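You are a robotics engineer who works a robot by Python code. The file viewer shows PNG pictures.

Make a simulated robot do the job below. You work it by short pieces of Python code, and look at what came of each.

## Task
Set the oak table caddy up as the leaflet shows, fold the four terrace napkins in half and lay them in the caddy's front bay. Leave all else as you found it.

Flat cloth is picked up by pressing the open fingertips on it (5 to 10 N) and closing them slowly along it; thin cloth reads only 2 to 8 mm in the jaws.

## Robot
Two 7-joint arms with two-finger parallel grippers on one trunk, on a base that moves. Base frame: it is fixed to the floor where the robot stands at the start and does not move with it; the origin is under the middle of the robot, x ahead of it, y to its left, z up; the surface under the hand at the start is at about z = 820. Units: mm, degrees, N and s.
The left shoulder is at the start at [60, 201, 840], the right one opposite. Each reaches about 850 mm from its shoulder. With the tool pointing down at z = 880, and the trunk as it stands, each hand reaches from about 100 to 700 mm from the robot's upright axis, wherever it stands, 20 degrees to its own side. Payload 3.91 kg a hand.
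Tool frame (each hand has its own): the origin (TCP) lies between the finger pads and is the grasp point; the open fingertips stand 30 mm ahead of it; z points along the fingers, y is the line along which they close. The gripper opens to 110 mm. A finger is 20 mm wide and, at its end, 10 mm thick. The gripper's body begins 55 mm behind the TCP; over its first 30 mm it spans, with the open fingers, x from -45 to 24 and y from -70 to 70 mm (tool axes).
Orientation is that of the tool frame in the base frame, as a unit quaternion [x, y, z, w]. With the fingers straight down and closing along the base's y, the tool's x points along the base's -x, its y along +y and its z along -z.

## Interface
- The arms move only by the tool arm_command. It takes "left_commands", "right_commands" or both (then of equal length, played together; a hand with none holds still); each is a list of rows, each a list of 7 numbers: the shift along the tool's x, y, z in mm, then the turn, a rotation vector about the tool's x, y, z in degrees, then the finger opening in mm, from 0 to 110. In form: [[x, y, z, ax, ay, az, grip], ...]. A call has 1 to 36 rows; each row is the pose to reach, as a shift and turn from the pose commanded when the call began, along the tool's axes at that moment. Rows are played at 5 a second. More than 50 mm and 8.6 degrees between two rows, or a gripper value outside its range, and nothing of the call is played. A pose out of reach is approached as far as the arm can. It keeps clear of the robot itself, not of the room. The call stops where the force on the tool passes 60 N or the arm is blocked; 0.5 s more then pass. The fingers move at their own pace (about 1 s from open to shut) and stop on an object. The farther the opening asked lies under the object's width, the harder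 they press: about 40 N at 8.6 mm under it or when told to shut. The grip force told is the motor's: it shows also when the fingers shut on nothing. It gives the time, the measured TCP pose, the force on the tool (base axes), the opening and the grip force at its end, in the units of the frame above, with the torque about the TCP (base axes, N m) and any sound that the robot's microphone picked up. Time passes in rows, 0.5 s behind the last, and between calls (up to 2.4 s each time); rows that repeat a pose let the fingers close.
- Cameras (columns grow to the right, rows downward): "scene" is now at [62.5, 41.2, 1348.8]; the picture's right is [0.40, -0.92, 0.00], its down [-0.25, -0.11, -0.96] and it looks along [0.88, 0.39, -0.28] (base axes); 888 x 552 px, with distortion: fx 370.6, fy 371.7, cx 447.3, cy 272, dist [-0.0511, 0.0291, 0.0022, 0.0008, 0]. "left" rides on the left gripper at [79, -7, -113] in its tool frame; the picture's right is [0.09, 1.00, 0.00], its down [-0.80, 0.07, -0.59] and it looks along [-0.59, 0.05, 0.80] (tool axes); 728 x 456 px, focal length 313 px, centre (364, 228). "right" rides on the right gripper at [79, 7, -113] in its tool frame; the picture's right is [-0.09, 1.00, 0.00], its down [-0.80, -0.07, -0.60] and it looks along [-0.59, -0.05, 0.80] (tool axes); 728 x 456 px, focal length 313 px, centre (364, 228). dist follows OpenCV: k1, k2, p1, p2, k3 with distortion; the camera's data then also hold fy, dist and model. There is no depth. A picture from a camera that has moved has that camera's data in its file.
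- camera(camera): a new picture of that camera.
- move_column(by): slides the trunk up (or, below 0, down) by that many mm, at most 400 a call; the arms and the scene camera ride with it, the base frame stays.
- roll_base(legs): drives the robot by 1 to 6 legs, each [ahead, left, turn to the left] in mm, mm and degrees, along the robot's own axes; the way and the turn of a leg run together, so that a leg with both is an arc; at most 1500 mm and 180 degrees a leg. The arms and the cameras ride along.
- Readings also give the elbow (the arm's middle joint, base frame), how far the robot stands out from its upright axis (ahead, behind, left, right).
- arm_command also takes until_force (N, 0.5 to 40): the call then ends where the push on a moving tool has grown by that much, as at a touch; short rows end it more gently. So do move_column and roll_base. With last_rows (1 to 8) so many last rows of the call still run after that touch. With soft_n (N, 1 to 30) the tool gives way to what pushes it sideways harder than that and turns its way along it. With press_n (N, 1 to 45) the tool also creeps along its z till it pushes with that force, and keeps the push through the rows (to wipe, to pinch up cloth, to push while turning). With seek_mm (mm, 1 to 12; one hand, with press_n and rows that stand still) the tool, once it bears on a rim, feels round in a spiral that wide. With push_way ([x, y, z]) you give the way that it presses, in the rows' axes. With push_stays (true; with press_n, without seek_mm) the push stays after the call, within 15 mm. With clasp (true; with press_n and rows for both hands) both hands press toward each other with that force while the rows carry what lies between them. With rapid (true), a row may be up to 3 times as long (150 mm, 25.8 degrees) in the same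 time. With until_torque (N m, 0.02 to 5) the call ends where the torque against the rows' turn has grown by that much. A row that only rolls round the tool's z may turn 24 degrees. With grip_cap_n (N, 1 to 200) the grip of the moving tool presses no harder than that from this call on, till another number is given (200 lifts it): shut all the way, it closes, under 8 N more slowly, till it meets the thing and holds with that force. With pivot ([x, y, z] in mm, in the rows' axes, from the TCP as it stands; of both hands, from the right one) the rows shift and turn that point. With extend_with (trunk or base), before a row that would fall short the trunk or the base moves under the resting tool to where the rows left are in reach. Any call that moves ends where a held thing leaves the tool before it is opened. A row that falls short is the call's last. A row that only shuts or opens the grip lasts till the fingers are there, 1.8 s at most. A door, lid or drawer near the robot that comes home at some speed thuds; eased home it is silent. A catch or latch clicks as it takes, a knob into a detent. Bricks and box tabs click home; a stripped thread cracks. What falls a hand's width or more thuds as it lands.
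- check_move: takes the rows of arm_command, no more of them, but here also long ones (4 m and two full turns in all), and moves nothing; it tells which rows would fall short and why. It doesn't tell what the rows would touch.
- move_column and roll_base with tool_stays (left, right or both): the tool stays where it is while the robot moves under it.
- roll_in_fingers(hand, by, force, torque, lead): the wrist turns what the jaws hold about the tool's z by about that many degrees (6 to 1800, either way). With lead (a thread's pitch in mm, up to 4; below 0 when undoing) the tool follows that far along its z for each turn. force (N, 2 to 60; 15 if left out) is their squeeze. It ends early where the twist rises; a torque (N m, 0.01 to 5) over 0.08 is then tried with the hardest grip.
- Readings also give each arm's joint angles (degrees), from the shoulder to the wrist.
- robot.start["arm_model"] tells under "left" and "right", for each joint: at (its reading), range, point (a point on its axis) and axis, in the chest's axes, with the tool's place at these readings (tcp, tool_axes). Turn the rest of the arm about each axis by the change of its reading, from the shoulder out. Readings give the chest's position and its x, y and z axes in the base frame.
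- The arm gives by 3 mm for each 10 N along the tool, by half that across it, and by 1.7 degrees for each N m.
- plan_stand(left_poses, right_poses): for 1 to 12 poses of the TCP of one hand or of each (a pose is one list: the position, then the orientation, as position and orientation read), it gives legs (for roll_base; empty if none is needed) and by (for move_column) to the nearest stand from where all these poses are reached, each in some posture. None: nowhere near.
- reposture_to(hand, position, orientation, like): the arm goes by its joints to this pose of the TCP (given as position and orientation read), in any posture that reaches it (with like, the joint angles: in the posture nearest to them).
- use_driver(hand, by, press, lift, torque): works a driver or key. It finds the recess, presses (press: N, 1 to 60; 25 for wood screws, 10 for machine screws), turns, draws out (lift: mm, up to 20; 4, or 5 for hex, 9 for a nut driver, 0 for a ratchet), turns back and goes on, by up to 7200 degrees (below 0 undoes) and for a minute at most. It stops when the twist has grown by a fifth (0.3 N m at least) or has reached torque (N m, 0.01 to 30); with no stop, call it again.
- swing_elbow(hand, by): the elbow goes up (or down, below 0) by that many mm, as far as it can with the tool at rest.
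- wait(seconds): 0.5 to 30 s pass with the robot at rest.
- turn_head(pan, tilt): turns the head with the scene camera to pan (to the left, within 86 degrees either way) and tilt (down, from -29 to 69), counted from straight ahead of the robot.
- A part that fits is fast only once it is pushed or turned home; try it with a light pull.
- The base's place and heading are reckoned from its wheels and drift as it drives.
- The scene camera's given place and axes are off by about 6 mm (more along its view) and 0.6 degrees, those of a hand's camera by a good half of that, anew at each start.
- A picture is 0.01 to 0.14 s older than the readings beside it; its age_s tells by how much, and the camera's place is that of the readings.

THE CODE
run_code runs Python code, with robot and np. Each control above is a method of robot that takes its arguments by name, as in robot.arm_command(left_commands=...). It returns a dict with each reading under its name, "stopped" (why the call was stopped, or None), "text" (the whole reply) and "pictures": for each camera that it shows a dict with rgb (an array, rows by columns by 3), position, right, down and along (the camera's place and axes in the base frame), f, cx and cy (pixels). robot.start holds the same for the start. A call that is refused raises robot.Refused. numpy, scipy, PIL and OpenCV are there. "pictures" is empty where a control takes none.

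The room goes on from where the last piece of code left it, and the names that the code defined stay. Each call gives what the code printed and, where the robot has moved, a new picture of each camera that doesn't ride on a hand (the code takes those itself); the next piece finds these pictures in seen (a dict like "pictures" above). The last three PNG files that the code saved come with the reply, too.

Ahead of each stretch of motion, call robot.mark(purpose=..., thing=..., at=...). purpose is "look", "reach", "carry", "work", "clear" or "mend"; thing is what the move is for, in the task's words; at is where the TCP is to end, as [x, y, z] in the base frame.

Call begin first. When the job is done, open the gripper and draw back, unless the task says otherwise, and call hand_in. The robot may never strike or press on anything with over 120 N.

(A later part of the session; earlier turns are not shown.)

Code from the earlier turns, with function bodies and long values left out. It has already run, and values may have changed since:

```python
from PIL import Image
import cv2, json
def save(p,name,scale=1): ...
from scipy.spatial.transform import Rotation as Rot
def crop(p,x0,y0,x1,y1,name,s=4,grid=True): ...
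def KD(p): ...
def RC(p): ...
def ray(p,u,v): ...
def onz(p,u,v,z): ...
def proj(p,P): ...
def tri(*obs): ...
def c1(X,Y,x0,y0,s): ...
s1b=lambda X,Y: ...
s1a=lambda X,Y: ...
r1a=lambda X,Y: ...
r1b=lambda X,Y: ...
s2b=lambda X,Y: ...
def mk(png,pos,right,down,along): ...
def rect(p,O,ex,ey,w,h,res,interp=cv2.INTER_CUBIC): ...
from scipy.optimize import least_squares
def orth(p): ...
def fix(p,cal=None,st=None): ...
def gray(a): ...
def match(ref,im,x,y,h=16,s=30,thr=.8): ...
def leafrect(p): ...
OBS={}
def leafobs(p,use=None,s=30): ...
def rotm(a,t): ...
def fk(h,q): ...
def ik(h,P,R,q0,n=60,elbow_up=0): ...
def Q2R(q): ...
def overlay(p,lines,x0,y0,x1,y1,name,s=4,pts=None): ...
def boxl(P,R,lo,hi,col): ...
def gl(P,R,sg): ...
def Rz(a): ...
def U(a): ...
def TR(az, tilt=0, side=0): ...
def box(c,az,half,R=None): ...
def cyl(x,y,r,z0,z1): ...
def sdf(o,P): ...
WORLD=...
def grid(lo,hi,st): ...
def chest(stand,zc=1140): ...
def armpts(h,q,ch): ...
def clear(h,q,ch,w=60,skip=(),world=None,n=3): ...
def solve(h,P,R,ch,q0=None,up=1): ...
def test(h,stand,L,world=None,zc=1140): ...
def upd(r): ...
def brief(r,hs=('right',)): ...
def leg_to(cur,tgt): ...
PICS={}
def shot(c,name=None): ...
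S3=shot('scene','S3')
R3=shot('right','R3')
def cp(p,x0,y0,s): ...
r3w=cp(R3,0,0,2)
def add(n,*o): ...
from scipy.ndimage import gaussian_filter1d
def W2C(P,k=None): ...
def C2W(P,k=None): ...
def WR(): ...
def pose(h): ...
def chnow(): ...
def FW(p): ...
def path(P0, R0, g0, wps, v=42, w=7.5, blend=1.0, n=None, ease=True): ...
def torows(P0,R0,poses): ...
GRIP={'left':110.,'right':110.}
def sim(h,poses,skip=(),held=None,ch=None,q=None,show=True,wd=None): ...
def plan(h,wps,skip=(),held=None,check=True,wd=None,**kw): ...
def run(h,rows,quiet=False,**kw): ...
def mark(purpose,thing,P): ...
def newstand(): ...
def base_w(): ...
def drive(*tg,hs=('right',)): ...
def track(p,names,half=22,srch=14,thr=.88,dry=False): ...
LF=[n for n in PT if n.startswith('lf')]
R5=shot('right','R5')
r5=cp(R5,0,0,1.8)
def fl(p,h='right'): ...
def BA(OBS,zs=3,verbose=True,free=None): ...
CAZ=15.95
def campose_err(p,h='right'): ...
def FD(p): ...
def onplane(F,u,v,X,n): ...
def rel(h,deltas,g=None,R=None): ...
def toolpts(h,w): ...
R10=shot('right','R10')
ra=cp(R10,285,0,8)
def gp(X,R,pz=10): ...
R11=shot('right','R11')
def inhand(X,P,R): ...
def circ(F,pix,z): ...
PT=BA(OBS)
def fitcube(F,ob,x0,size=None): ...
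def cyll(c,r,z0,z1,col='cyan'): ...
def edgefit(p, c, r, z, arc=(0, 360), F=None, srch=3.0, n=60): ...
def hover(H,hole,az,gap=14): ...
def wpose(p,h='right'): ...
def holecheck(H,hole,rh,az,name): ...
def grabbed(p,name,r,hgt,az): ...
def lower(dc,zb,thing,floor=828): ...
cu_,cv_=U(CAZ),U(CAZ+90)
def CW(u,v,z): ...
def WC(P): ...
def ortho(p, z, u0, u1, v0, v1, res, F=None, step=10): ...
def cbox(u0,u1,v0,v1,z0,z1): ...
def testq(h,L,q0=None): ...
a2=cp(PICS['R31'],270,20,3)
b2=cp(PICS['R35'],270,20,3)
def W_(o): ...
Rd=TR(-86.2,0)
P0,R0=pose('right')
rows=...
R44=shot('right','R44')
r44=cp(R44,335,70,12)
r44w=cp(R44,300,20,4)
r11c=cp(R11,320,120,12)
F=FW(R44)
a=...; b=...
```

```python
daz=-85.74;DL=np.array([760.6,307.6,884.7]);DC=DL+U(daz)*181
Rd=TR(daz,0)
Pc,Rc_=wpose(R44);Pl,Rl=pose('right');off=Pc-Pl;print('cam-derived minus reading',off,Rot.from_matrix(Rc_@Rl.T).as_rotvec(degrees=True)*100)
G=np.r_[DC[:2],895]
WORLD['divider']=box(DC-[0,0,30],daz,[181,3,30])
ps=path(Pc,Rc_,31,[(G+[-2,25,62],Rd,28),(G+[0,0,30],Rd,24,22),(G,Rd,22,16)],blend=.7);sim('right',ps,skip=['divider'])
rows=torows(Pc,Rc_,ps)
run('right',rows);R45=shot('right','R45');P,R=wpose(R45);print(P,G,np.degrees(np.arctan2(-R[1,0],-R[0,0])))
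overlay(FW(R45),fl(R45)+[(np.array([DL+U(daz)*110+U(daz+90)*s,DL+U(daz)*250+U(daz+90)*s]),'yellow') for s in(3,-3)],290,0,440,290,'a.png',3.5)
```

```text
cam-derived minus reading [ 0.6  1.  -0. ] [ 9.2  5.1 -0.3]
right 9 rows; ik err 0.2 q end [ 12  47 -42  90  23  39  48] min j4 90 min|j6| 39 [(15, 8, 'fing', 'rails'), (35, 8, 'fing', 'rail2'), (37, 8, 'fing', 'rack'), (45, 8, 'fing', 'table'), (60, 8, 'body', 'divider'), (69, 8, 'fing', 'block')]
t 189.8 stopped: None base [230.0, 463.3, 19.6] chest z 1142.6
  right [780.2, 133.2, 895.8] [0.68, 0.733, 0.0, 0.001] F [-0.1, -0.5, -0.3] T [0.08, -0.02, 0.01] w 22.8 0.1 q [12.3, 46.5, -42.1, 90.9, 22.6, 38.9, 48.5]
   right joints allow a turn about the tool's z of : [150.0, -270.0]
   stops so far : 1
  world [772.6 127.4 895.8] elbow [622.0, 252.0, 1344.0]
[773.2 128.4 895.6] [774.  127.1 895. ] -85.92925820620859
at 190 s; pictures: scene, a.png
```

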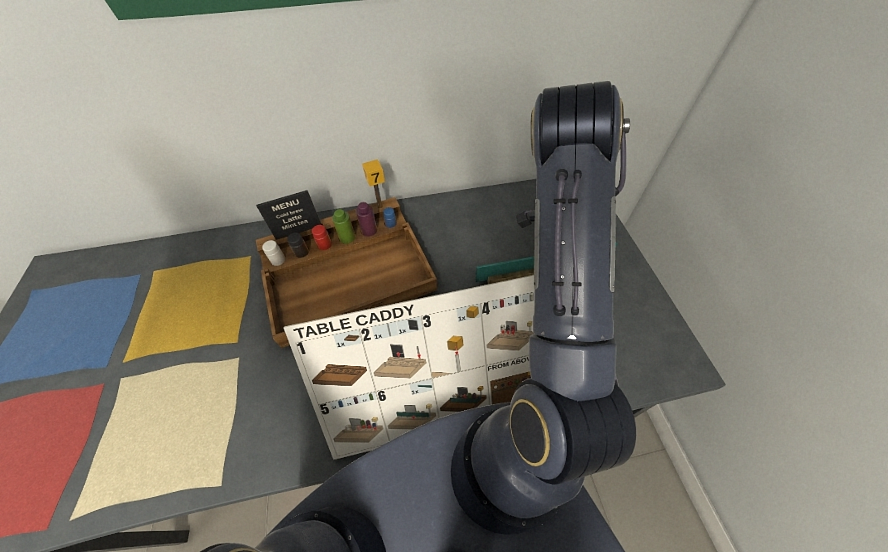

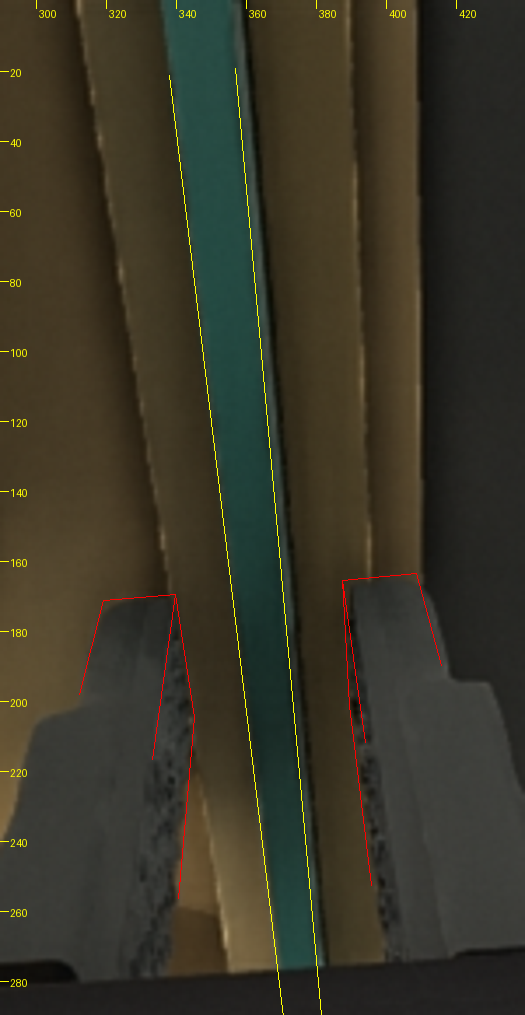

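```python
rows=rel('right',[[.7,-1,0]],g=16.);rows+=[rows[-1][:6]+[0.]]
run('right',rows);R46=shot('right','R46');P,R=wpose(R46);print(P,np.round(R*1000))
def linefit(p,A,B,F=None,srch=1.5,n=40,nrm=None):
    # strongest edge near the 3D line A-B, searched sideways (level); gives offsets at A and B
    F=F or FW(p);A=np.array(A,float);B=np.array(B,float);d=(B-A)/np.linalg.norm(B-A);s=np.cross([0,0,1.],d) if nrm is None else nrm;T=[];O=[]
    for t in np.linspace(0,1,n):
        rs=np.linspace(-srch,srch,41);X=A+(B-A)*t+rs[:,None]*s;uv=proj(F,X).astype(np.float32)
        if uv.min()<1 or uv[:,0].max()>p['rgb'].shape[1]-2 or uv[:,1].max()>p['rgb'].shape[0]-2: continue
        v=cv2.remap(p['rgb'].astype(np.float32),uv[None,:,0],uv[None,:,1],cv2.INTER_CUBIC)[0]
        g=np.linalg.norm(gaussian_filter1d(v,2.5,axis=0,order=1),axis=1);i=g.argmax()
        if 1<i<39: T.append(t);O.append(rs[i])
    T=np.array(T);O=np.array(O);q=least_squares(lambda x:x[0]+(x[1]-x[0])*T-O,[0,0],loss='cauchy',f_scale=.15)
    return np.round(q.x,2).tolist(),round(float(np.median(np.abs(q.fun))),2),len(T)
for p in (R45,R46):
    print([linefit(p,DL+U(daz)*106+U(daz+90)*s,DL+U(daz)*168+U(daz+90)*s) for s in(3,-3)])
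div_c=inhand(DC,P,R);print('top centre in hand',div_c,'dir',R.T@U(daz)*1000)
crop(R46,290,0,440,290,'a.png',3.5)
```

```text
t 190.4 stopped: None base [230.0, 463.3, 19.6] chest z 1142.6
  right [781.5, 131.6, 895.7] [0.68, 0.733, -0.001, 0.001] F [0.0, -0.7, -0.2] T [0.1, -0.01, 0.01] w 5.0 39.8 q [12.5, 46.6, -42.1, 90.4, 22.6, 39.2, 48.5]
   right joints allow a turn about the tool's z of : [150.0, -270.0]
   stops so far : 1
  world [773.9 125.8 895.7] elbow [622.0, 252.0, 1343.0]
[774.5 126.8 895.5] [[  -71.   997.    -0.]
 [  997.    71.    -0.]
 [   -0.    -0. -1000.]]
[([0.96, 0.92], 0.04, 40), ([0.04, 0.05], 0.05, 40)]
[([0.91, 0.72], 0.1, 39), ([0.72, 0.57], 0.05, 39)]
top centre in hand [ 0.4 -0.4 10.8] dir [-1000.      3.2     0.2]
at 190 s; pictures: scene, a.png
```

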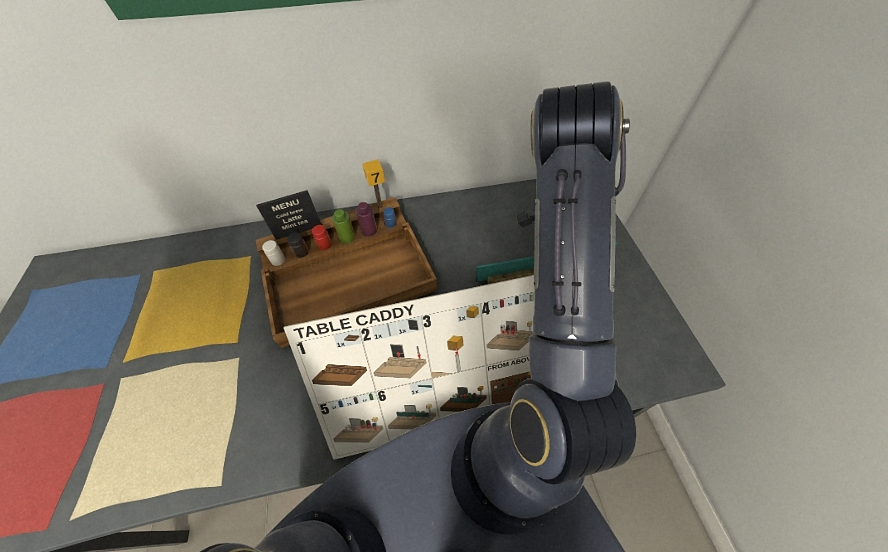

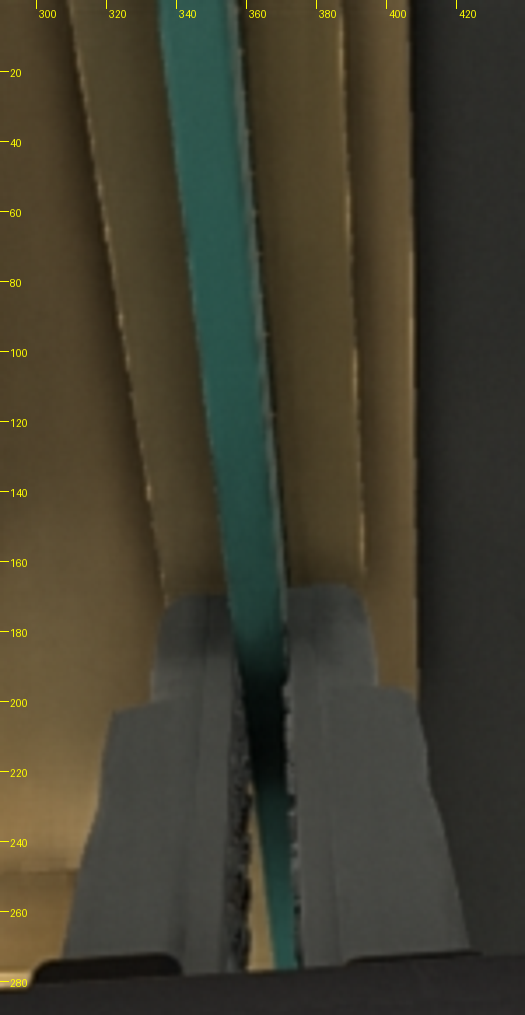

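```python
div_b=np.array([.4,.15,70.]);WORLD.pop('divider')
held=grid([-181,-3,10.8],[181,3,70.8],12)
GC=CW(-42.35,-149.55,871);Rg=TR(15.98-90,0)
Hv=GC+[0,0,8]-Rg@div_b
Pc,Rc_=wpose(R46)
ps=path(Pc,Rc_,0,[(Pc+[0,0,40],None,0,16),(Pc+[15,70,105],TR(-84),0),(Hv-cu_*45-cv_*60+[0,0,45],Rg,0),(Hv-cu_*12+[0,0,18],Rg,0,25),(Hv,Rg,0,14)],blend=.8,v=38)
q=sim('right',ps,skip=['rails','rack','table'],held=held,wd=6)
rows=torows(Pc,Rc_,ps)
print(robot.check_move(right_commands=rows)['text'])
testq('right',[('final',Hv-[0,0,50],Rg,6,[]),('open',Hv-[0,0,50],Rg,20,[])],q0=q)
print(clear('right',ik('right',chnow()[1].T@(Hv-[0,0,50]-chnow()[0]),chnow()[1].T@Rg,q)[0],chnow(),6,n=12))
```

```text
right 21 rows; ik err 0.2 q end [-22  84 -41  26  21  78 102] min j4 26 min|j6| 40 [(6, 20, 'held', 'postl'), (6, 20, 'held', 'postr'), (6, 20, 'held', 'wl'), (6, 20, 'held', 'wr'), (15, 20, 'fing', 'green'), (19, 20, 'held', 'green')]
every row is in reach
final     [-20  89 -40  25  22  74 102] err 0 [(8, 'body', 'greenneck'), (11, 'fing', 'green'), (15, 'fing', 'red'), (15, 'fing', 'row')]
open      [-20  89 -40  25  22  74 102] err 0 [(6, 'fing', 'green'), (8, 'body', 'greenneck'), (9, 'fing', 'red'), (15, 'fing', 'greenneck')]
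[(8, 'body', 'greenneck'), (11, 'fing', 'green'), (15, 'fing', 'red'), (15, 'fing', 'row'), (20, 'body', 'green'), (20, 'fing', 'greenneck'), (30, 'body', 'card'), (33, 'upper', 'leaflet'), (34, 'body', 'purple'), (34, 'body', 'purpleneck'), (39, 'body', 'red'), (39, 'fing', 'floor')]
at 190 s; pictures: scene
```

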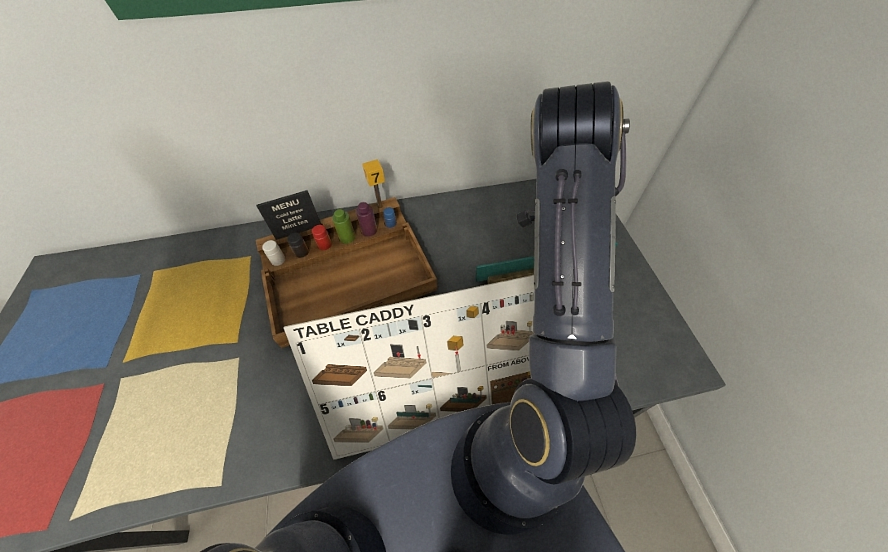

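```python
Hv=GC+[0,0,11]-Rg@div_b
ps=path(Pc,Rc_,0,[(Pc+[0,0,40],None,0,16),(Pc+[15,70,105],TR(-84),0),(Hv-cu_*45-cv_*60+[0,0,45],Rg,0),(Hv-cu_*12+[0,0,18],Rg,0,25),(Hv,Rg,0,14)],blend=.8,v=38)
mark("carry","teal divider",Hv)
r=run('right',torows(Pc,Rc_,ps));R47=shot('right','R47');S14=shot('scene','S14')
def divstate(p):
    P,R=wpose(p);e=[WC(P+R@(div_b+[s,0,0])) for s in (181,-181)];print('ends (u,v,z) left',e[0],'right',e[1],'lean',np.round((Rz(-CAZ)@R[:,2])*1000));return P,R
P,R=divstate(R47)
dl=boxl(P,R,[-180.6,-2.85,10.8],[181.4,3.15,70],'yellow')
ln=lambda a,b,c='red':(np.array([CW(*a),CW(*b)]),c)
overlay(FW(R47),dl+[ln((-31,-40,854.1),(-31,-300,854.1)),ln((-219,-40,871),(-219,-330,871))]+sum([cyll(PT[n],rr,854.1,854.1) for n,rr in (('h3',18.8),('h4',21.75),('h5',21.75))],[]),0,0,728,300,'a.png',2)
overlay(FW(S14),dl,245,190,445,310,'b.png',7)
```

```text
t 195.5 stopped: None base [230.0, 463.3, 19.6] chest z 1143.1
  right [879.9, 641.1, 950.7] [0.6, 0.8, 0.0, 0.003] F [0.2, -0.7, -0.8] T [0.09, 0.03, 0.0] w 5.0 40.1 q [-22.7, 82.6, -40.0, 29.6, 20.5, 76.5, 101.9]
   right joints allow a turn about the tool's z of : [70.0, -280.0]
   stops so far : 1
  world [873.8 635.  950.7] elbow [609.0, 497.0, 1228.0]
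ends (u,v,z) left [-43.5  31.7 880.2] right [ -43.  -330.3  881.2] lean [    4.    -3. -1000.]
at 196 s; pictures: scene, a.png, b.png
```

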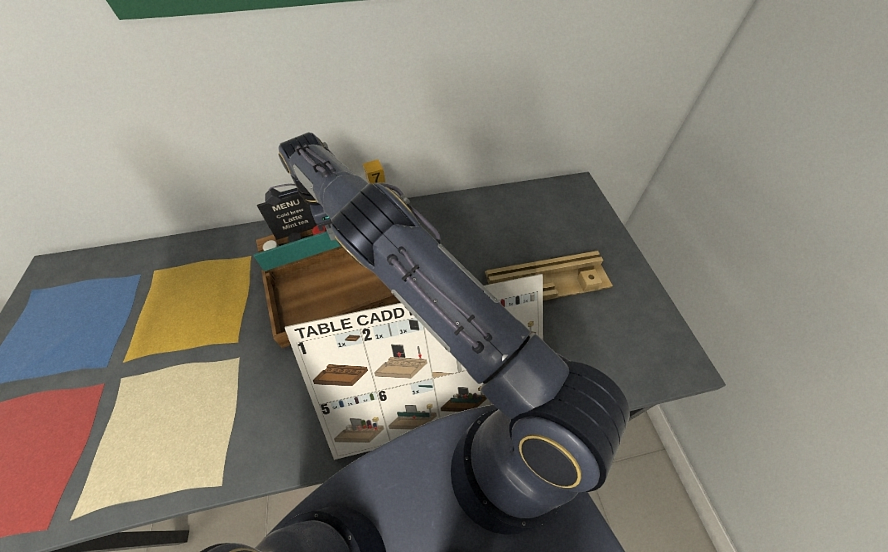

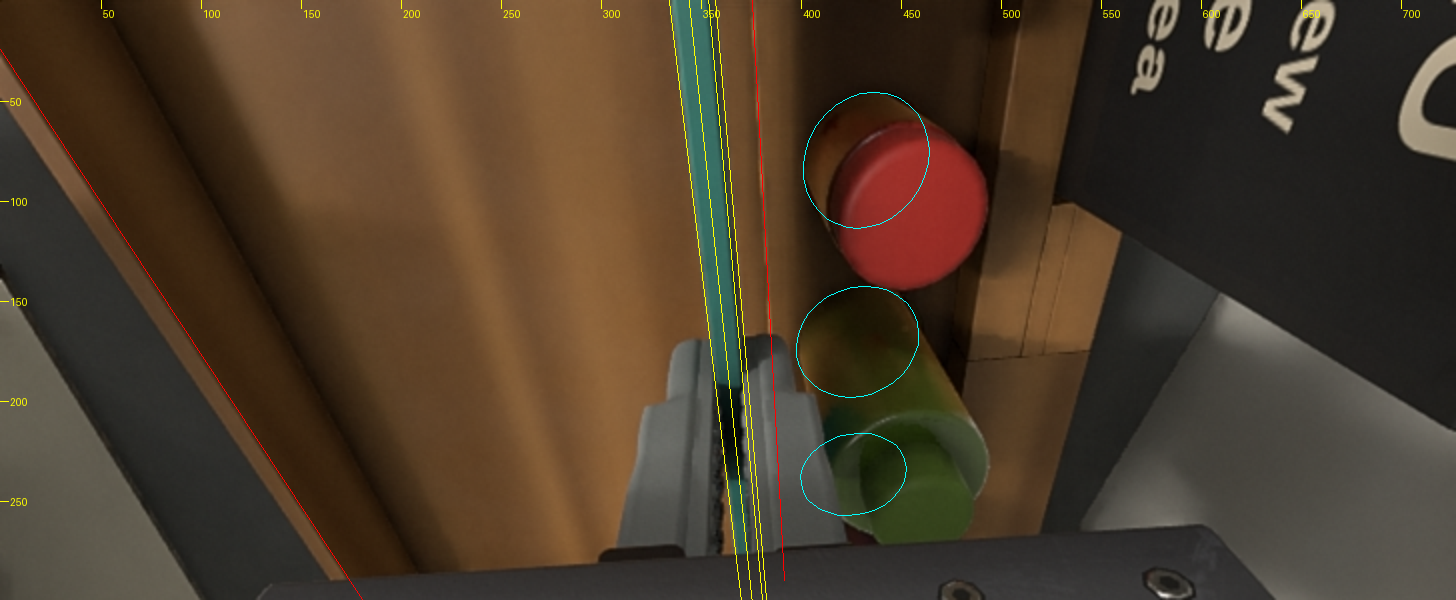

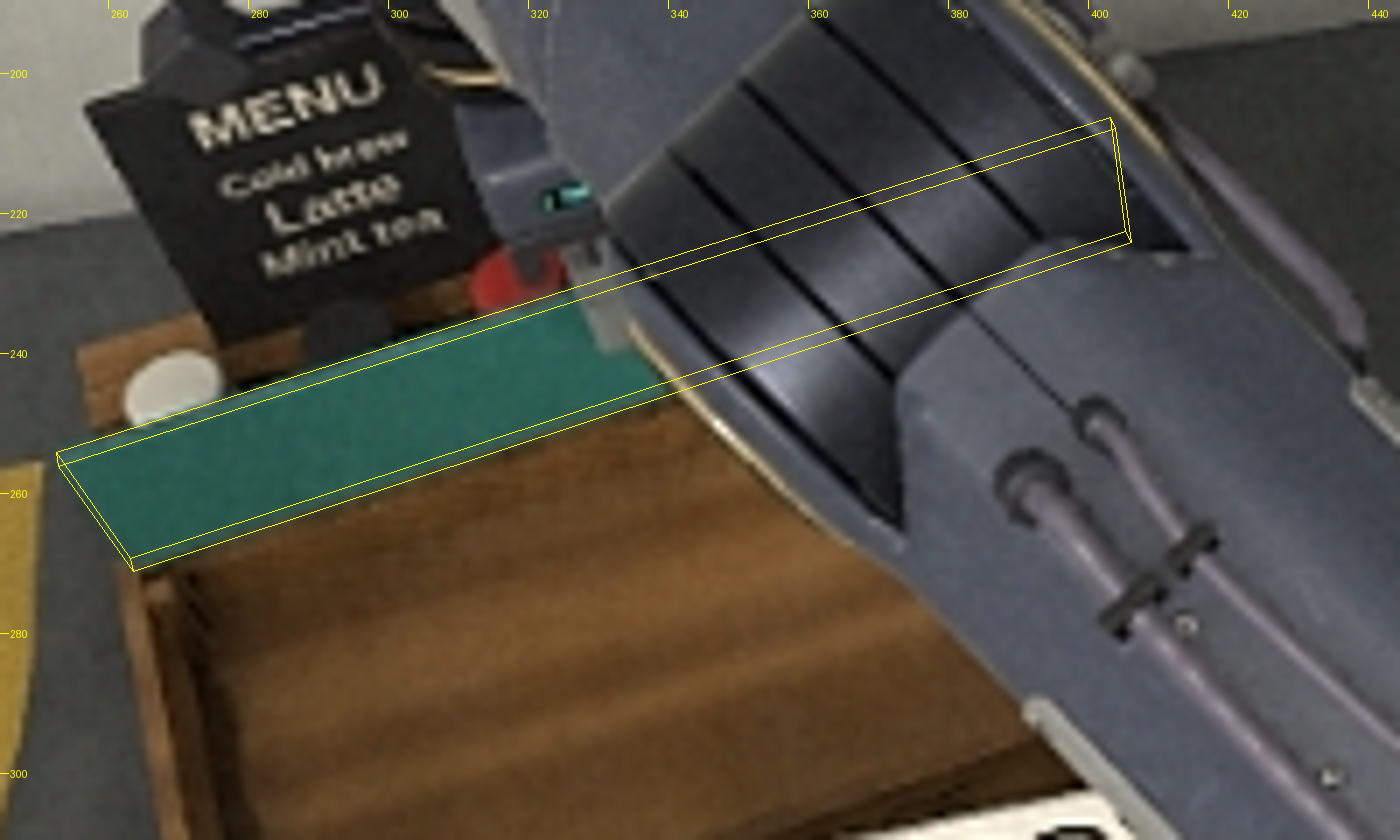

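```python
a=cp(PICS['R32'],400,80,10);b=cp(PICS['R36'],235,85,10)
print('row edge in R32, R36',WC(onz(*W_(a(100,345)),854.1)),WC(onz(*W_(b(720,354)),854.1)))
F=FW(R47)
vs=np.arange(-85,-185,-12);out=[]
for v in vs:
    us=np.linspace(-35,-27,81);X=np.array([[CW(u,vv,854.1) for u in us] for vv in np.linspace(v-5,v+5,11)]);uv=proj(F,X.reshape(-1,3)).reshape(11,81,2).astype(np.float32)
    I=cv2.remap(R47['rgb'].astype(np.float32),uv[...,0],uv[...,1],cv2.INTER_CUBIC).mean((0,2));out.append(I[::5])
print(np.linspace(-35,-27,81)[::5]);print(np.round(np.array(out)))
print('front wall outer',linefit(R47,CW(-227,-110,871),CW(-227,-300,871),srch=4))
A=P+R@[70,.15-3,10.8];B=P+R@[12,.15-3,10.8];print('divider front edge',linefit(R47,A,B))
for n,rr in (('h3',18.8),('h4',21.75)): c,r_,e,k=edgefit(R47,PT[n],rr,854.1,arc=(CAZ+60,CAZ+200),F=F,srch=2);print(n,WC([*c,0]),r_,e)
crop(R47,350,20,480,200,'a.png',6)
```

```text
row edge in R32, R36 [-31.9  17.4 854.1] [ -31.2 -321.2  854.1]
[-35.  -34.5 -34.  -33.5 -33.  -32.5 -32.  -31.5 -31.  -30.5 -30.  -29.5 -29.  -28.5 -28.  -27.5 -27. ]
[[ 71.  70.  69.  67.  66.  62.  66.  85.  95.  85.  73.  72.  73.  73.  73.  73.  72.]
 [ 73.  72.  68.  65.  63.  61.  63.  80.  88.  84.  75.  73.  73.  72.  72.  71.  69.]
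 [ 71.  69.  65.  63.  61.  58.  61.  76.  86.  82.  75.  74.  73.  72.  71.  70.  70.]
 [ 68.  66.  64.  61.  58.  55.  71. 100. 101.  80.  68.  68.  69.  70.  70.  70.  69.]
 [ 67.  65.  63.  61.  59.  58.  62.  73.  80.  76.  69.  68.  69.  69.  69.  68.  67.]
 [ 69.  68.  66.  65.  64.  62.  67.  78.  82.  77.  70.  69.  69.  68.  68.  67.  65.]
 [ 72.  69.  68.  67.  64.  61.  65.  76.  86.  79.  71.  70.  70.  69.  68.  67.  65.]
 [ 63.  63.  62.  60.  57.  58.  74.  95.  92.  76.  67.  67.  67.  68.  69.  69.  68.]
 [ 62.  63.  64.  63.  63.  65.  67.  68.  69.  70.  70.  70.  69.  68.  67.  66.  64.]]
front wall outer ([-0.19, -0.63], 0.08, 40)
divider front edge ([0.18, -0.02], 0.05, 40)
h3 [   0.4 -119.1    0. ] 18.21524469324551 0.13205887676291184
h4 [   0.5 -179.2    0. ] 22.088269470628795 0.22946127901563784
at 196 s; pictures: a.png
```

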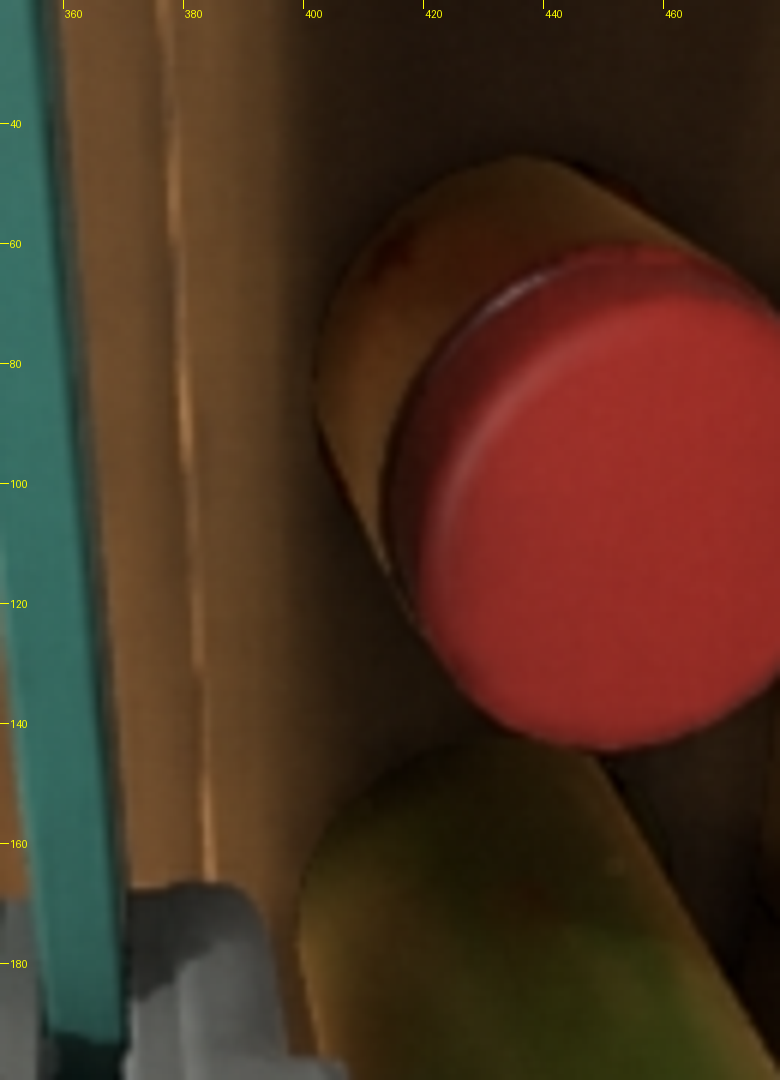

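```python
c=cu_*.45
P0,_=pose('right');mark("carry","teal divider",P0+[0,0,-51])
rows=rel('right',[c+[0,0,-z] for z in (4,7,10,13,17,22,27,32,37,42,47,51,55)])
r=run('right',rows,until_force=5);R48=shot('right','R48');S15=shot('scene','S15');P,R=divstate(R48)
crop(S15,245,215,345,295,'b.png',10)
```

```text
t 198.8 stopped: stopped in row 13 (right hand): the force on the tool changed by as much as was asked; the commanded pose now lies on the row's line, as far along as the tool got base [230.0, 463.3, 19.6] chest z 1143.0
  right [880.7, 641.6, 901.7] [0.6, 0.8, 0.001, 0.003] F [0.1, -0.5, -0.7] T [0.05, 0.01, 0.0] w 5.0 40.1 q [-20.6, 87.2, -39.1, 28.3, 20.6, 72.6, 102.1]
   right joints allow a turn about the tool's z of : [70.0, -280.0]
   stops so far : 1
   stopped in row 13 (right hand) : the force on the tool changed by as much as was asked; the commanded pose now lies on the row's line, as far along as the tool got
  world [874.6 635.5 901.7] elbow [615.0, 499.0, 1199.0]
ends (u,v,z) left [-42.6  31.8 831.4] right [ -42.1 -330.2  832.1] lean [    4.    -2. -1000.]
at 199 s; pictures: scene, b.png
```

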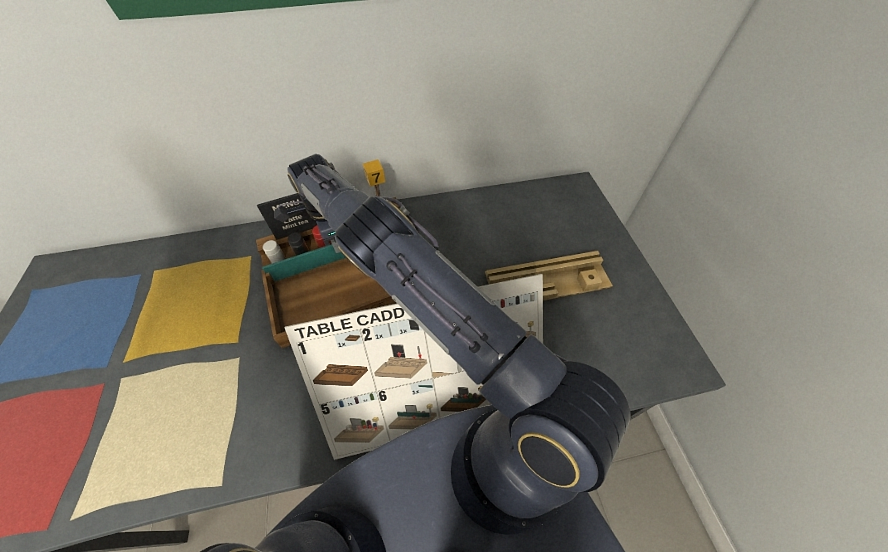

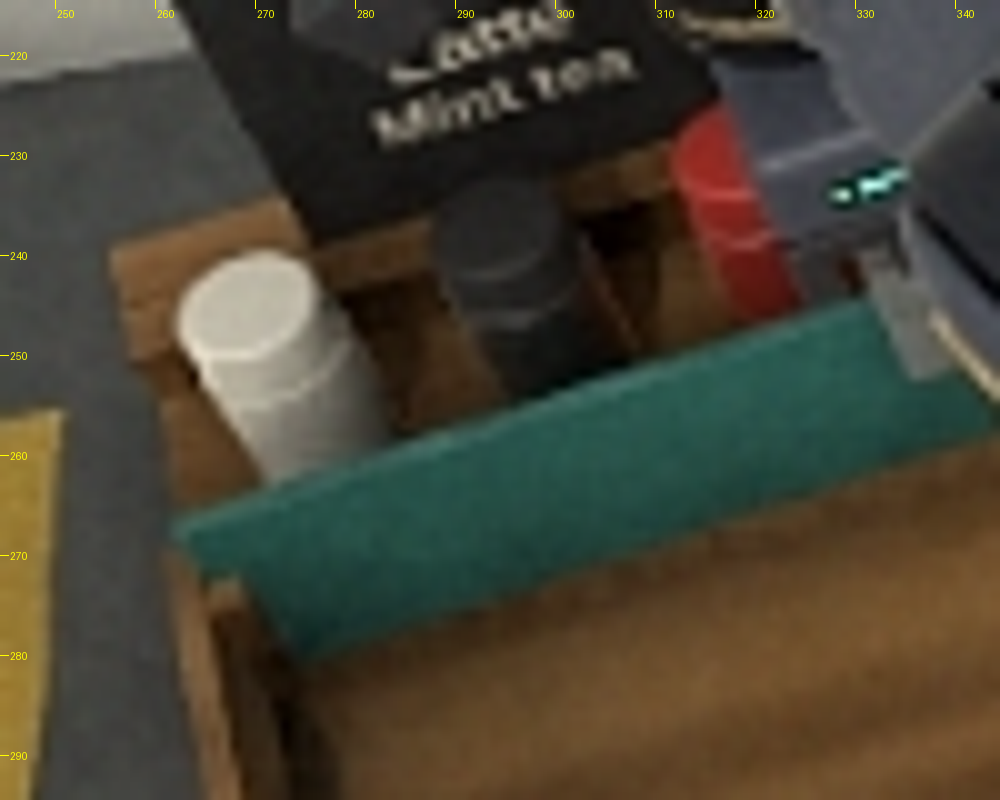

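```python
WORLD['divider']=cbox(-45.5,-39.5,-331,32,831,891)
WORLD['foot']=box([520,447,822],5.8,[95,212,2]);WORLD['strut']=box([555,450,900],5.8,[65,4,80])
print(onz(FD(R5),*r5(308,222)[1:],823),onz(FD(R5),*r5(104,88)[1:],823))
F3=FD(S3)
NP=dict(cream=[PT['z_cr2'],PT['z_cr1'],PT['z_cr4'],PT['z_cr3']],yellow=[PT['z_ye1'],PT['z_ye2'],PT['z_ye4'],PT['z_ye3']],red=[PT['z_re1'],PT['z_re2'],PT['z_re4'],PT['z_re3']],
 blue=[onz(FD(R3),*r3w(983,228)[1:],821),PT['z_bl2'],onz(F3,136,270.5,821),PT['z_bl3']])
for n,c in NP.items(): print(n,np.array(c)[:,:2].ravel(),[round(np.linalg.norm(c[i]-c[i-1])) for i in range(4)])
def pinchpts(n,half=95):
    c=np.array(NP[n]);a=(c[0]+c[3])/2;b=(c[1]+c[2])/2;m=(a+b)/2;d=(b-a)/np.linalg.norm(b-a);return m+d*half,m-d*half,np.degrees(np.arctan2(d[1],d[0]))
def allspheres(h,q,ch,w=30):
    p,R,caps,pts=armpts(h,q,ch);S=[np.c_[P,np.full(len(P),r-8)] for P,r in caps.values()]
    t=np.linspace(0,1,5)[:,None];S.append(np.c_[pts[0]+(pts[1]-pts[0])*t,np.full(5,62)])
    tp=np.vstack(list(toolpts(h,w).values()))[::5]@R.T+p;S.append(np.c_[tp,np.zeros(len(tp))]);return np.vstack(S),tp
def both(ql,qr,ch):
    (A,ta),(B,tb)=allspheres('left',ql,ch),allspheres('right',qr,ch)
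    d=(np.linalg.norm(A[:,None,:3]-B[None,:,:3],axis=2)-A[:,None,3]-B[None,:,3]).min()
    pl=box(ch[0]+ch[1]@[30,0,-215],0,[155,235,30],ch[1])
    return round(d),round(min(sdf(pl,ta).min(),sdf(pl,tb).min()))
def test2(stand,L):
    ch=chest(stand,1143);print('stand',stand)
    for n,Pl,Pr,az in L:
        ql,el=solve('left',Pl,TR(az-180),ch,q0=[0,40,0,70,0,70,-60]);qr,er=solve('right',Pr,TR(az),ch,q0=[0,40,0,70,0,70,-60])
        print(' %-7s'%n,np.round(ql).astype(int),'%.0f'%el,np.round(qr).astype(int),'%.0f'%er,'arm-arm, plate',both(ql,qr,ch),[c for c in clear('left',ql,ch,20,['table','floor'],n=1)+clear('right',qr,ch,20,['table','floor'],n=1)])
L=[]
for n in NP:
    a,b,az=pinchpts(n);L.append((n,a+[0,0,31],b+[0,0,31],az))
vc=-140
L+=[('bay0',CW(-62,vc+95,970),CW(-62,vc-95,970),CAZ+90),('bay1',CW(-185,vc+95,870),CW(-185,vc-95,870),CAZ+90)]
for s in ((240,790,0),(235,815,0),(340,935,0),(320,935,0)): test2(s,L)
```

```text
[615.2 324.9 823. ] [443.2 306.5 823. ]
cream [ 384.3  846.9  371.8 1096.5  621.3 1109.6  636.8  860.6] [253, 250, 250, 250]
yellow [ 673.8  870.3  658.5 1117.6  910.3 1131.   923.6  880.9] [250, 248, 252, 251]
red [ 363.2 1125.9  351.2 1372.7  600.1 1388.5  614.6 1139.1] [252, 247, 249, 250]
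blue [ 652.7 1151.1  638.7 1395.3  895.5 1415.2  903.1 1160.7] [251, 245, 257, 255]
stand (240, 790, 0)
 cream   [ -2  47 -33 139 -32  -9 -76] 0 [-58  68  -9 110 -12  18 -28] 0 arm-arm, plate (87, 12) [(81, 'body', 'table'), (82, 'body', 'table')]
 yellow  [  4  59 -17  78  -8  39 -94] 0 [-33  86 -13  47  -5  57 -59] 0 arm-arm, plate (94, 301) [(82, 'body', 'table'), (65, 'cam', 'divider')]
 red     [  58   36   -9  102   -8   24 -144] 0 [-71  98  -3  41  -4  61 -20] 0 arm-arm, plate (24, 61) [(82, 'body', 'table'), (82, 'body', 'table')]
 blue    [  36   67  -12   40   -5   61 -125] 0 [-42 116  -3   4 -14 113 -69] 310 arm-arm, plate (138, 181) [(82, 'body', 'table'), (6, 'body', 'table')]
 bay0    [-32  73 -15  50  -4  67 -46] 0 [  -4   61  -16   53   -7   66 -107] 0 arm-arm, plate (87, 342) [(38, 'fing', 'black'), (23, 'fing', 'purple')]
 bay1    [-40  73 -14  77  -5  42 -35] 0 [   0   55  -17   87  -11   37 -107] 0 arm-arm, plate (91, 217) [(9, 'fing', 'wf'), (9, 'fing', 'wf')]
stand (235, 815, 0)
 cream   [ -8  49 -33 139 -30 -10 -70] 0 [-55  67 -10 114 -14  16 -29] 0 arm-arm, plate (94, 16) [(81, 'body', 'table'), (82, 'body', 'table')]
 yellow  [  1  60 -17  78  -8  39 -91] 0 [-32  84 -13  51  -5  55 -61] 0 arm-arm, plate (94, 305) [(82, 'body', 'table'), (65, 'cam', 'divider')]
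 red     [  55   35  -10  106  -11   21 -139] 0 [-70  93  -4  51  -4  55 -21] 0 arm-arm, plate (32, 56) [(82, 'body', 'table'), (82, 'body', 'table')]
 blue    [  33   65  -13   45   -5   58 -123] 0 [-41 116  -3   4 -14 113 -67] 293 arm-arm, plate (140, 183) [(82, 'body', 'table'), (4, 'body', 'table')]
 bay0    [-32  76 -14  43  -4  71 -44] 0 [  -1   62  -16   50   -7   67 -109] 0 arm-arm, plate (85, 347) [(38, 'fing', 'black'), (23, 'fing', 'purple')]
 bay1    [-42  76 -13  72  -4  45 -34] 0 [   3   55  -17   84  -10   38 -111] 0 arm-arm, plate (89, 222) [(9, 'fing', 'wf'), (9, 'fing', 'wf')]
stand (340, 935, 0)
 cream   [-44  72 -20 150  -6 -34 -46] 43 [-64  68 -15 144 -11 -14 -27] 0 arm-arm, plate (-23, -30) [(68, 'body', 'table'), (82, 'body', 'table')]
 yellow  [-15  56 -18 105 -14  23 -69] 0 [-29  65 -15  95 -11  29 -62] 0 arm-arm, plate (94, 196) [(82, 'body', 'table'), (65, 'cam', 'divider')]
 red     [  54   31  -20  136  -35   -5 -122] 0 [-78  76  -2  94  -5  30 -11] 0 arm-arm, plate (-27, -28) [(82, 'body', 'table'), (82, 'body', 'table')]
 blue    [  24   47  -16   93  -10   30 -112] 0 [-50  91  -9  48  -5  57 -40] 0 arm-arm, plate (91, 189) [(82, 'body', 'table'), (82, 'body', 'table')]
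 bay0    [-47  77 -11  50  -3  67 -29] 0 [   8   45  -18   75   -8   54 -122] 0 arm-arm, plate (76, 245) [(38, 'fing', 'black'), (23, 'fing', 'purple')]
 bay1    [-57  82  -9  67  -3  48 -17] 0 [  21   43  -15   98  -14   30 -126] 0 arm-arm, plate (86, 117) [(9, 'fing', 'wf'), (9, 'fing', 'wf')]
stand (320, 935, 0)
 cream   [-42  69 -23 150  -9 -28 -48] 19 [-60  66 -17 142 -15 -11 -28] 0 arm-arm, plate (-15, -30) [(76, 'body', 'table'), (82, 'body', 'table')]
 yellow  [-14  58 -17 100 -13  26 -71] 0 [-28  66 -15  90 -10  32 -64] 0 arm-arm, plate (94, 216) [(82, 'body', 'table'), (65, 'cam', 'divider')]
 red     [  50   32  -20  135  -34   -4 -118] 0 [-76  77  -3  93  -5  30 -13] 0 arm-arm, plate (-9, -28) [(82, 'body', 'table'), (82, 'body', 'table')]
 blue    [  23   49  -16   89  -10   33 -112] 0 [-48  93  -9  42  -5  60 -42] 0 arm-arm, plate (90, 208) [(82, 'body', 'table'), (82, 'body', 'table')]
 bay0    [-45  80 -11  43  -4  70 -31] 0 [   9   48  -17   70   -7   57 -122] 0 arm-arm, plate (75, 264) [(38, 'fing', 'black'), (23, 'fing', 'purple')]
 bay1    [-55  83 -10  64  -3  50 -19] 0 [  20   45  -15   94  -12   32 -126] 0 arm-arm, plate (85, 137) [(9, 'fing', 'wf'), (9, 'fing', 'wf')]
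at 199 s; pictures: none, as the robot has not moved
```

```python
P0,R0=pose('right')
GRIP['right']=18.
rows=rel('right',[[0,0,0]],g=18.)+plan('right',[(P0+[0,0,55],None,18,22),(P0+[-40,-5,130],TR(-60),30),([720,640,1170],TR(-5),48),([560,640,1175],TR(45),48)],skip=['divider'],blend=.7,w=8)
mark("clear","teal divider",[560,640,1175])
r=run('right',rows);R49=shot('right','R49');S16=shot('scene','S16')
if r['stopped'] is None:
    mark("reach","cream napkin",[606,863,1175])
    drive([228,805,0.],hs=('left','right'))
    upd(robot.turn_head(pan=10,tilt=58))
crop(S16,240,150,460,350,'a.png',5)
```

```text
right 20 rows; ik err 0.1 q end [-59  34 -20  87  -4  75  17] min j4 28 min|j6| 74 [(7, 0, 'fing', 'green'), (11, 0, 'fing', 'red'), (16, 0, 'fing', 'greenneck'), (20, 0, 'body', 'greenneck'), (28, 0, 'fing', 'row'), (32, 0, 'body', 'card')]
  check: every row is in reach
t 203.8 stopped: None base [230.0, 463.3, 19.6] chest z 1143.3
  right [566.1, 645.8, 1175.9] [-0.387, 0.922, -0.002, -0.002] F [0.1, -0.5, 0.0] T [0.09, 0.0, 0.01] w 46.8 0.0 q [-58.2, 33.7, -18.5, 86.2, -4.9, 75.2, 17.3]
   right joints allow a turn about the tool's z of : [210.0, -210.0]
   stops so far : 1
  world [ 560.   640.6 1175.9] elbow [428.0, 377.0, 1462.0]
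[[ 63. 342. -19.]]
t 206.4 stopped: None base [227.9, 809.7, -0.7] chest z 1143.3
  left [541.3, 1242.9, 1290.8] [0.006, 1.0, -0.001, -0.001] F [0.1, 0.0, 0.1] T [0.01, 0.02, 0.0] w 110.0 0.0 q [20.7, -7.0, -1.3, 82.7, -18.8, 96.2, -25.2]
  right [612.1, 864.4, 1175.5] [-0.216, 0.976, -0.002, -0.003] F [-0.1, -0.6, -0.2] T [0.09, -0.02, 0.0] w 46.8 0.1 q [-58.1, 33.8, -18.5, 86.1, -4.8, 75.3, 17.4]
   stops so far : 1
base world [222.3 805.5  -0.9]
at 208 s; pictures: scene, a.png
```

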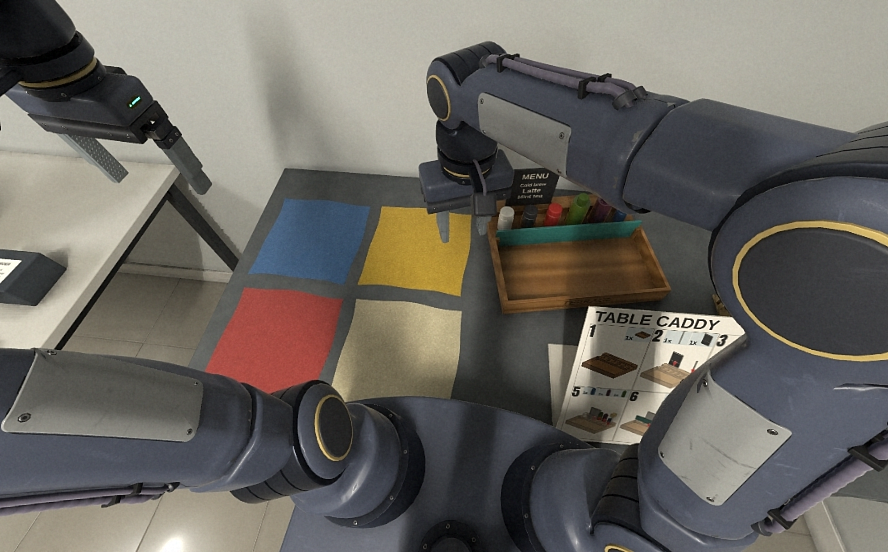

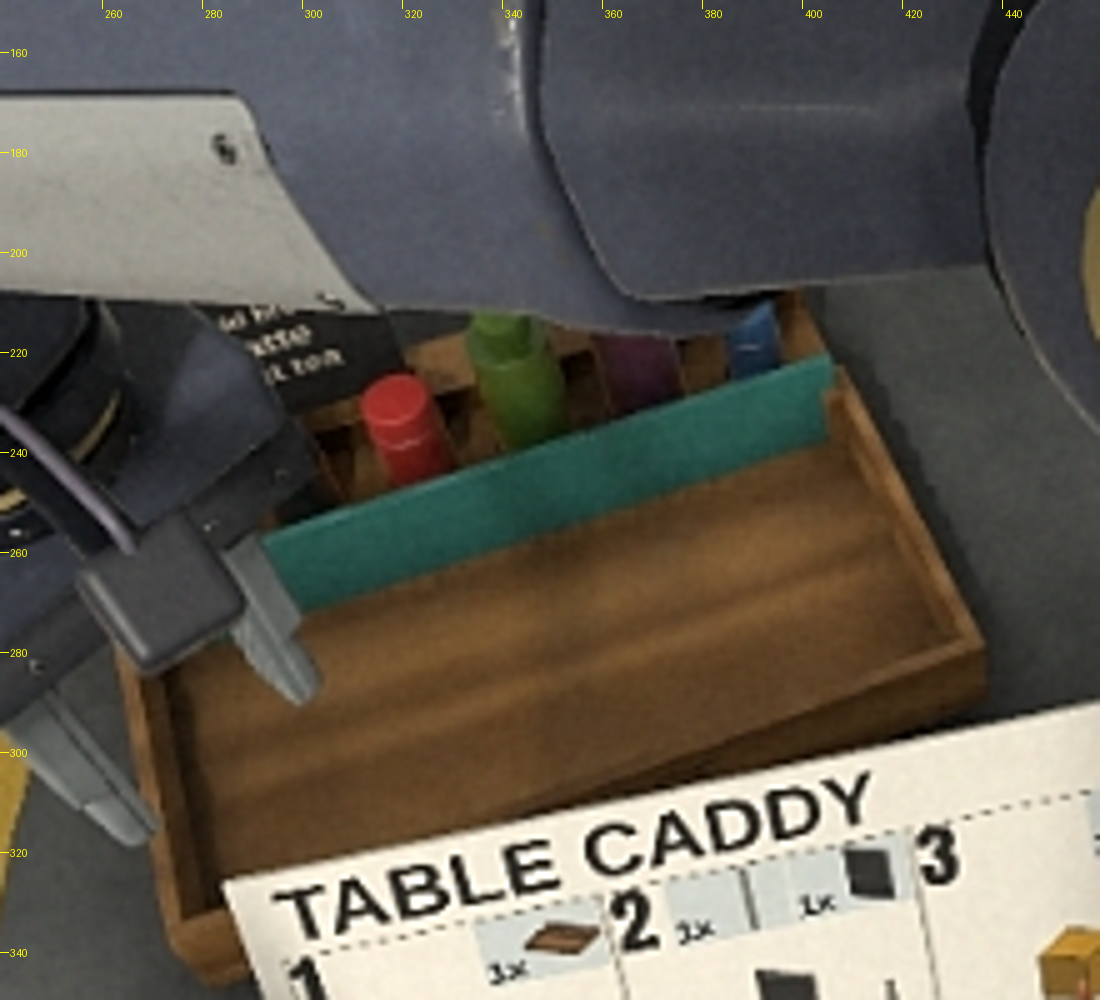

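```python
S17=shot('scene','S17');R50=shot('right','R50');L5=shot('left','L5')
NAP=[n for n in PT if n.startswith('z_') and n[2:4] in('cr','ye','re','bl')]
for p in (S17,R50,L5): print(track(p,NAP+['inFL','inFR']+(LF if p is S17 else [])))
PT=BA(OBS);print(base_w())
def topview(p,z,x0,x1,y0,y1,res=1.,F=None):
    return rect(F or FD(p),np.array([x1,y1,z]),np.array([0,-1.,0]),np.array([-1.,0,0]),y1-y0,x1-x0,res)[0]
im=topview(S3,821.5,320,960,800,1450)
hsv=cv2.cvtColor(cv2.GaussianBlur(im,(0,0),1),cv2.COLOR_RGB2HSV)
m=((hsv[...,1]>60)|(hsv[...,2]>115)).astype(np.uint8);n,lab=cv2.connectedComponents(m)
OUT={};vis=im.copy()
for nm,c in NP.items():
    c=np.mean(c,0);k=lab[int(960-c[0]),int(1450-c[1])];ct=max(cv2.findContours((lab==k).astype(np.uint8),cv2.RETR_EXTERNAL,cv2.CHAIN_APPROX_NONE)[0],key=len)[:,0]
    OUT[nm]=np.c_[960-ct[:,1],1450-ct[:,0]];ij=np.argwhere(lab==k);print(nm,len(ij)**.5,960-ij[:,0].mean(),1450-ij[:,1].mean(),c[:2]);vis[ct[:,1],ct[:,0]]=[255,0,255]
    a,b,az=pinchpts(nm)
    for X in (a,b): cv2.circle(vis,(int(1450-X[1]),int(960-X[0])),3,(0,0,0),-1)
Image.fromarray(vis).resize((1300,1280)).save('a.png')
```

```text
[('z_cr3', [1.2, -5.4, 0.0]), ('z_cr4', [5.2, -4.8, 0.0]), ('z_ye1', [-0.4, -6.5, 0.0]), ('z_ye2', [5.0, -6.2, 0.0]), ('z_ye3', [0.2, -8.6, 0.0]), ('z_ye4', [4.9, -10.3, 0.0]), ('z_re3', [5.4, -4.8, 0.0]), ('z_re4', [10.2, -4.4, 0.0]), ('z_bl2', [10.0, -5.4, 0.0]), ('z_bl3', [5.7, -9.4, 0.0]), ('inFR', [-6.4, -8.1, 0.0]), ('lf3', [-2.3, -6.4, -5.1]), ('lf11', [-2.3, -7.3, -5.4]), ('lf22', [-2.4, -4.8, -5.0]), ('lf31', [-2.3, -4.7, -5.0]), ('lf36', [-1.2, -5.4, -3.0]), ('lf38', [-2.0, -7.2, -4.7]), ('lf29', [-2.0, -3.6, -4.1])]
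[('z_cr3', [1.9, -6.0, 0.0]), ('z_cr4', [5.8, -5.2, 0.0]), ('z_ye1', [1.3, -7.1, 0.0]), ('z_ye2', [5.5, -6.7, 0.0]), ('z_ye3', [1.4, -9.9, 0.0]), ('z_re3', [6.0, -5.8, 0.0]), ('z_re4', [11.4, -7.3, 0.0]), ('z_bl2', [11.4, -8.2, 0.0]), ('inFL', [-0.6, -6.3, 0.0])]
[('z_cr3', [2.1, -6.2, 0.0]), ('z_cr4', [5.6, -5.8, 0.0]), ('z_ye1', [1.8, -7.4, 0.0]), ('z_ye2', [5.2, -7.0, 0.0]), ('z_ye4', [5.7, -11.0, 0.0]), ('z_re3', [6.1, -5.7, 0.0]), ('z_re4', [10.0, -6.5, 0.0]), ('z_bl2', [10.2, -7.2, 0.0]), ('z_bl3', [5.8, -11.3, 0.0])]
{'scene': [-2.65, 2.61, -5.33, -0.04, 0.55, 0.55], 'left': [2.81, 0.2, -3.48, 0.04, 0.22, -0.07], 'right': [-0.7, -0.37, 5.68, -0.12, 0.21, -0.24]} {3: [-6.58, -4.13, -0.17], 4: [-6.24, -5.24, 0.77]} ztab 820.8
rms [0.21, 0.3, 0.29, 0.37, 0.27, 0.26, 0.15, 0.31, 0.45, 0.21, 0.36, 0.51, 0.18, 0.3, 0.4, 0.26, 0.3, 0.24, 0.29, 0.25, 0.08, 0.07, 0.11, 0.25, 0.12, 0.05] tips [ 1.7 -1.2 -0.2 -0.6 -1.7  0.9]
bad [('s', 'z_cr1', [0.3, 2.1]), ('r', 'green', [-0.2, 2.1])]
[np.float64(221.65698846681968), np.float64(804.4575516840938), np.float64(0.07161503555285209)]
cream 249.7638885027217 507.4520053861691 976.7739572312526 [503.5 978.4]
yellow 256.3552222990591 796.4996500197815 998.278234273715 [ 791.6 1000. ]
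red 253.22914524201198 485.96082651072123 1255.3244912280702 [ 482.3 1256.6]
blue 249.87797021746434 775.2835567513894 1277.1115809029614 [ 772.5 1280.5]
at 208 s; pictures: a.png
```

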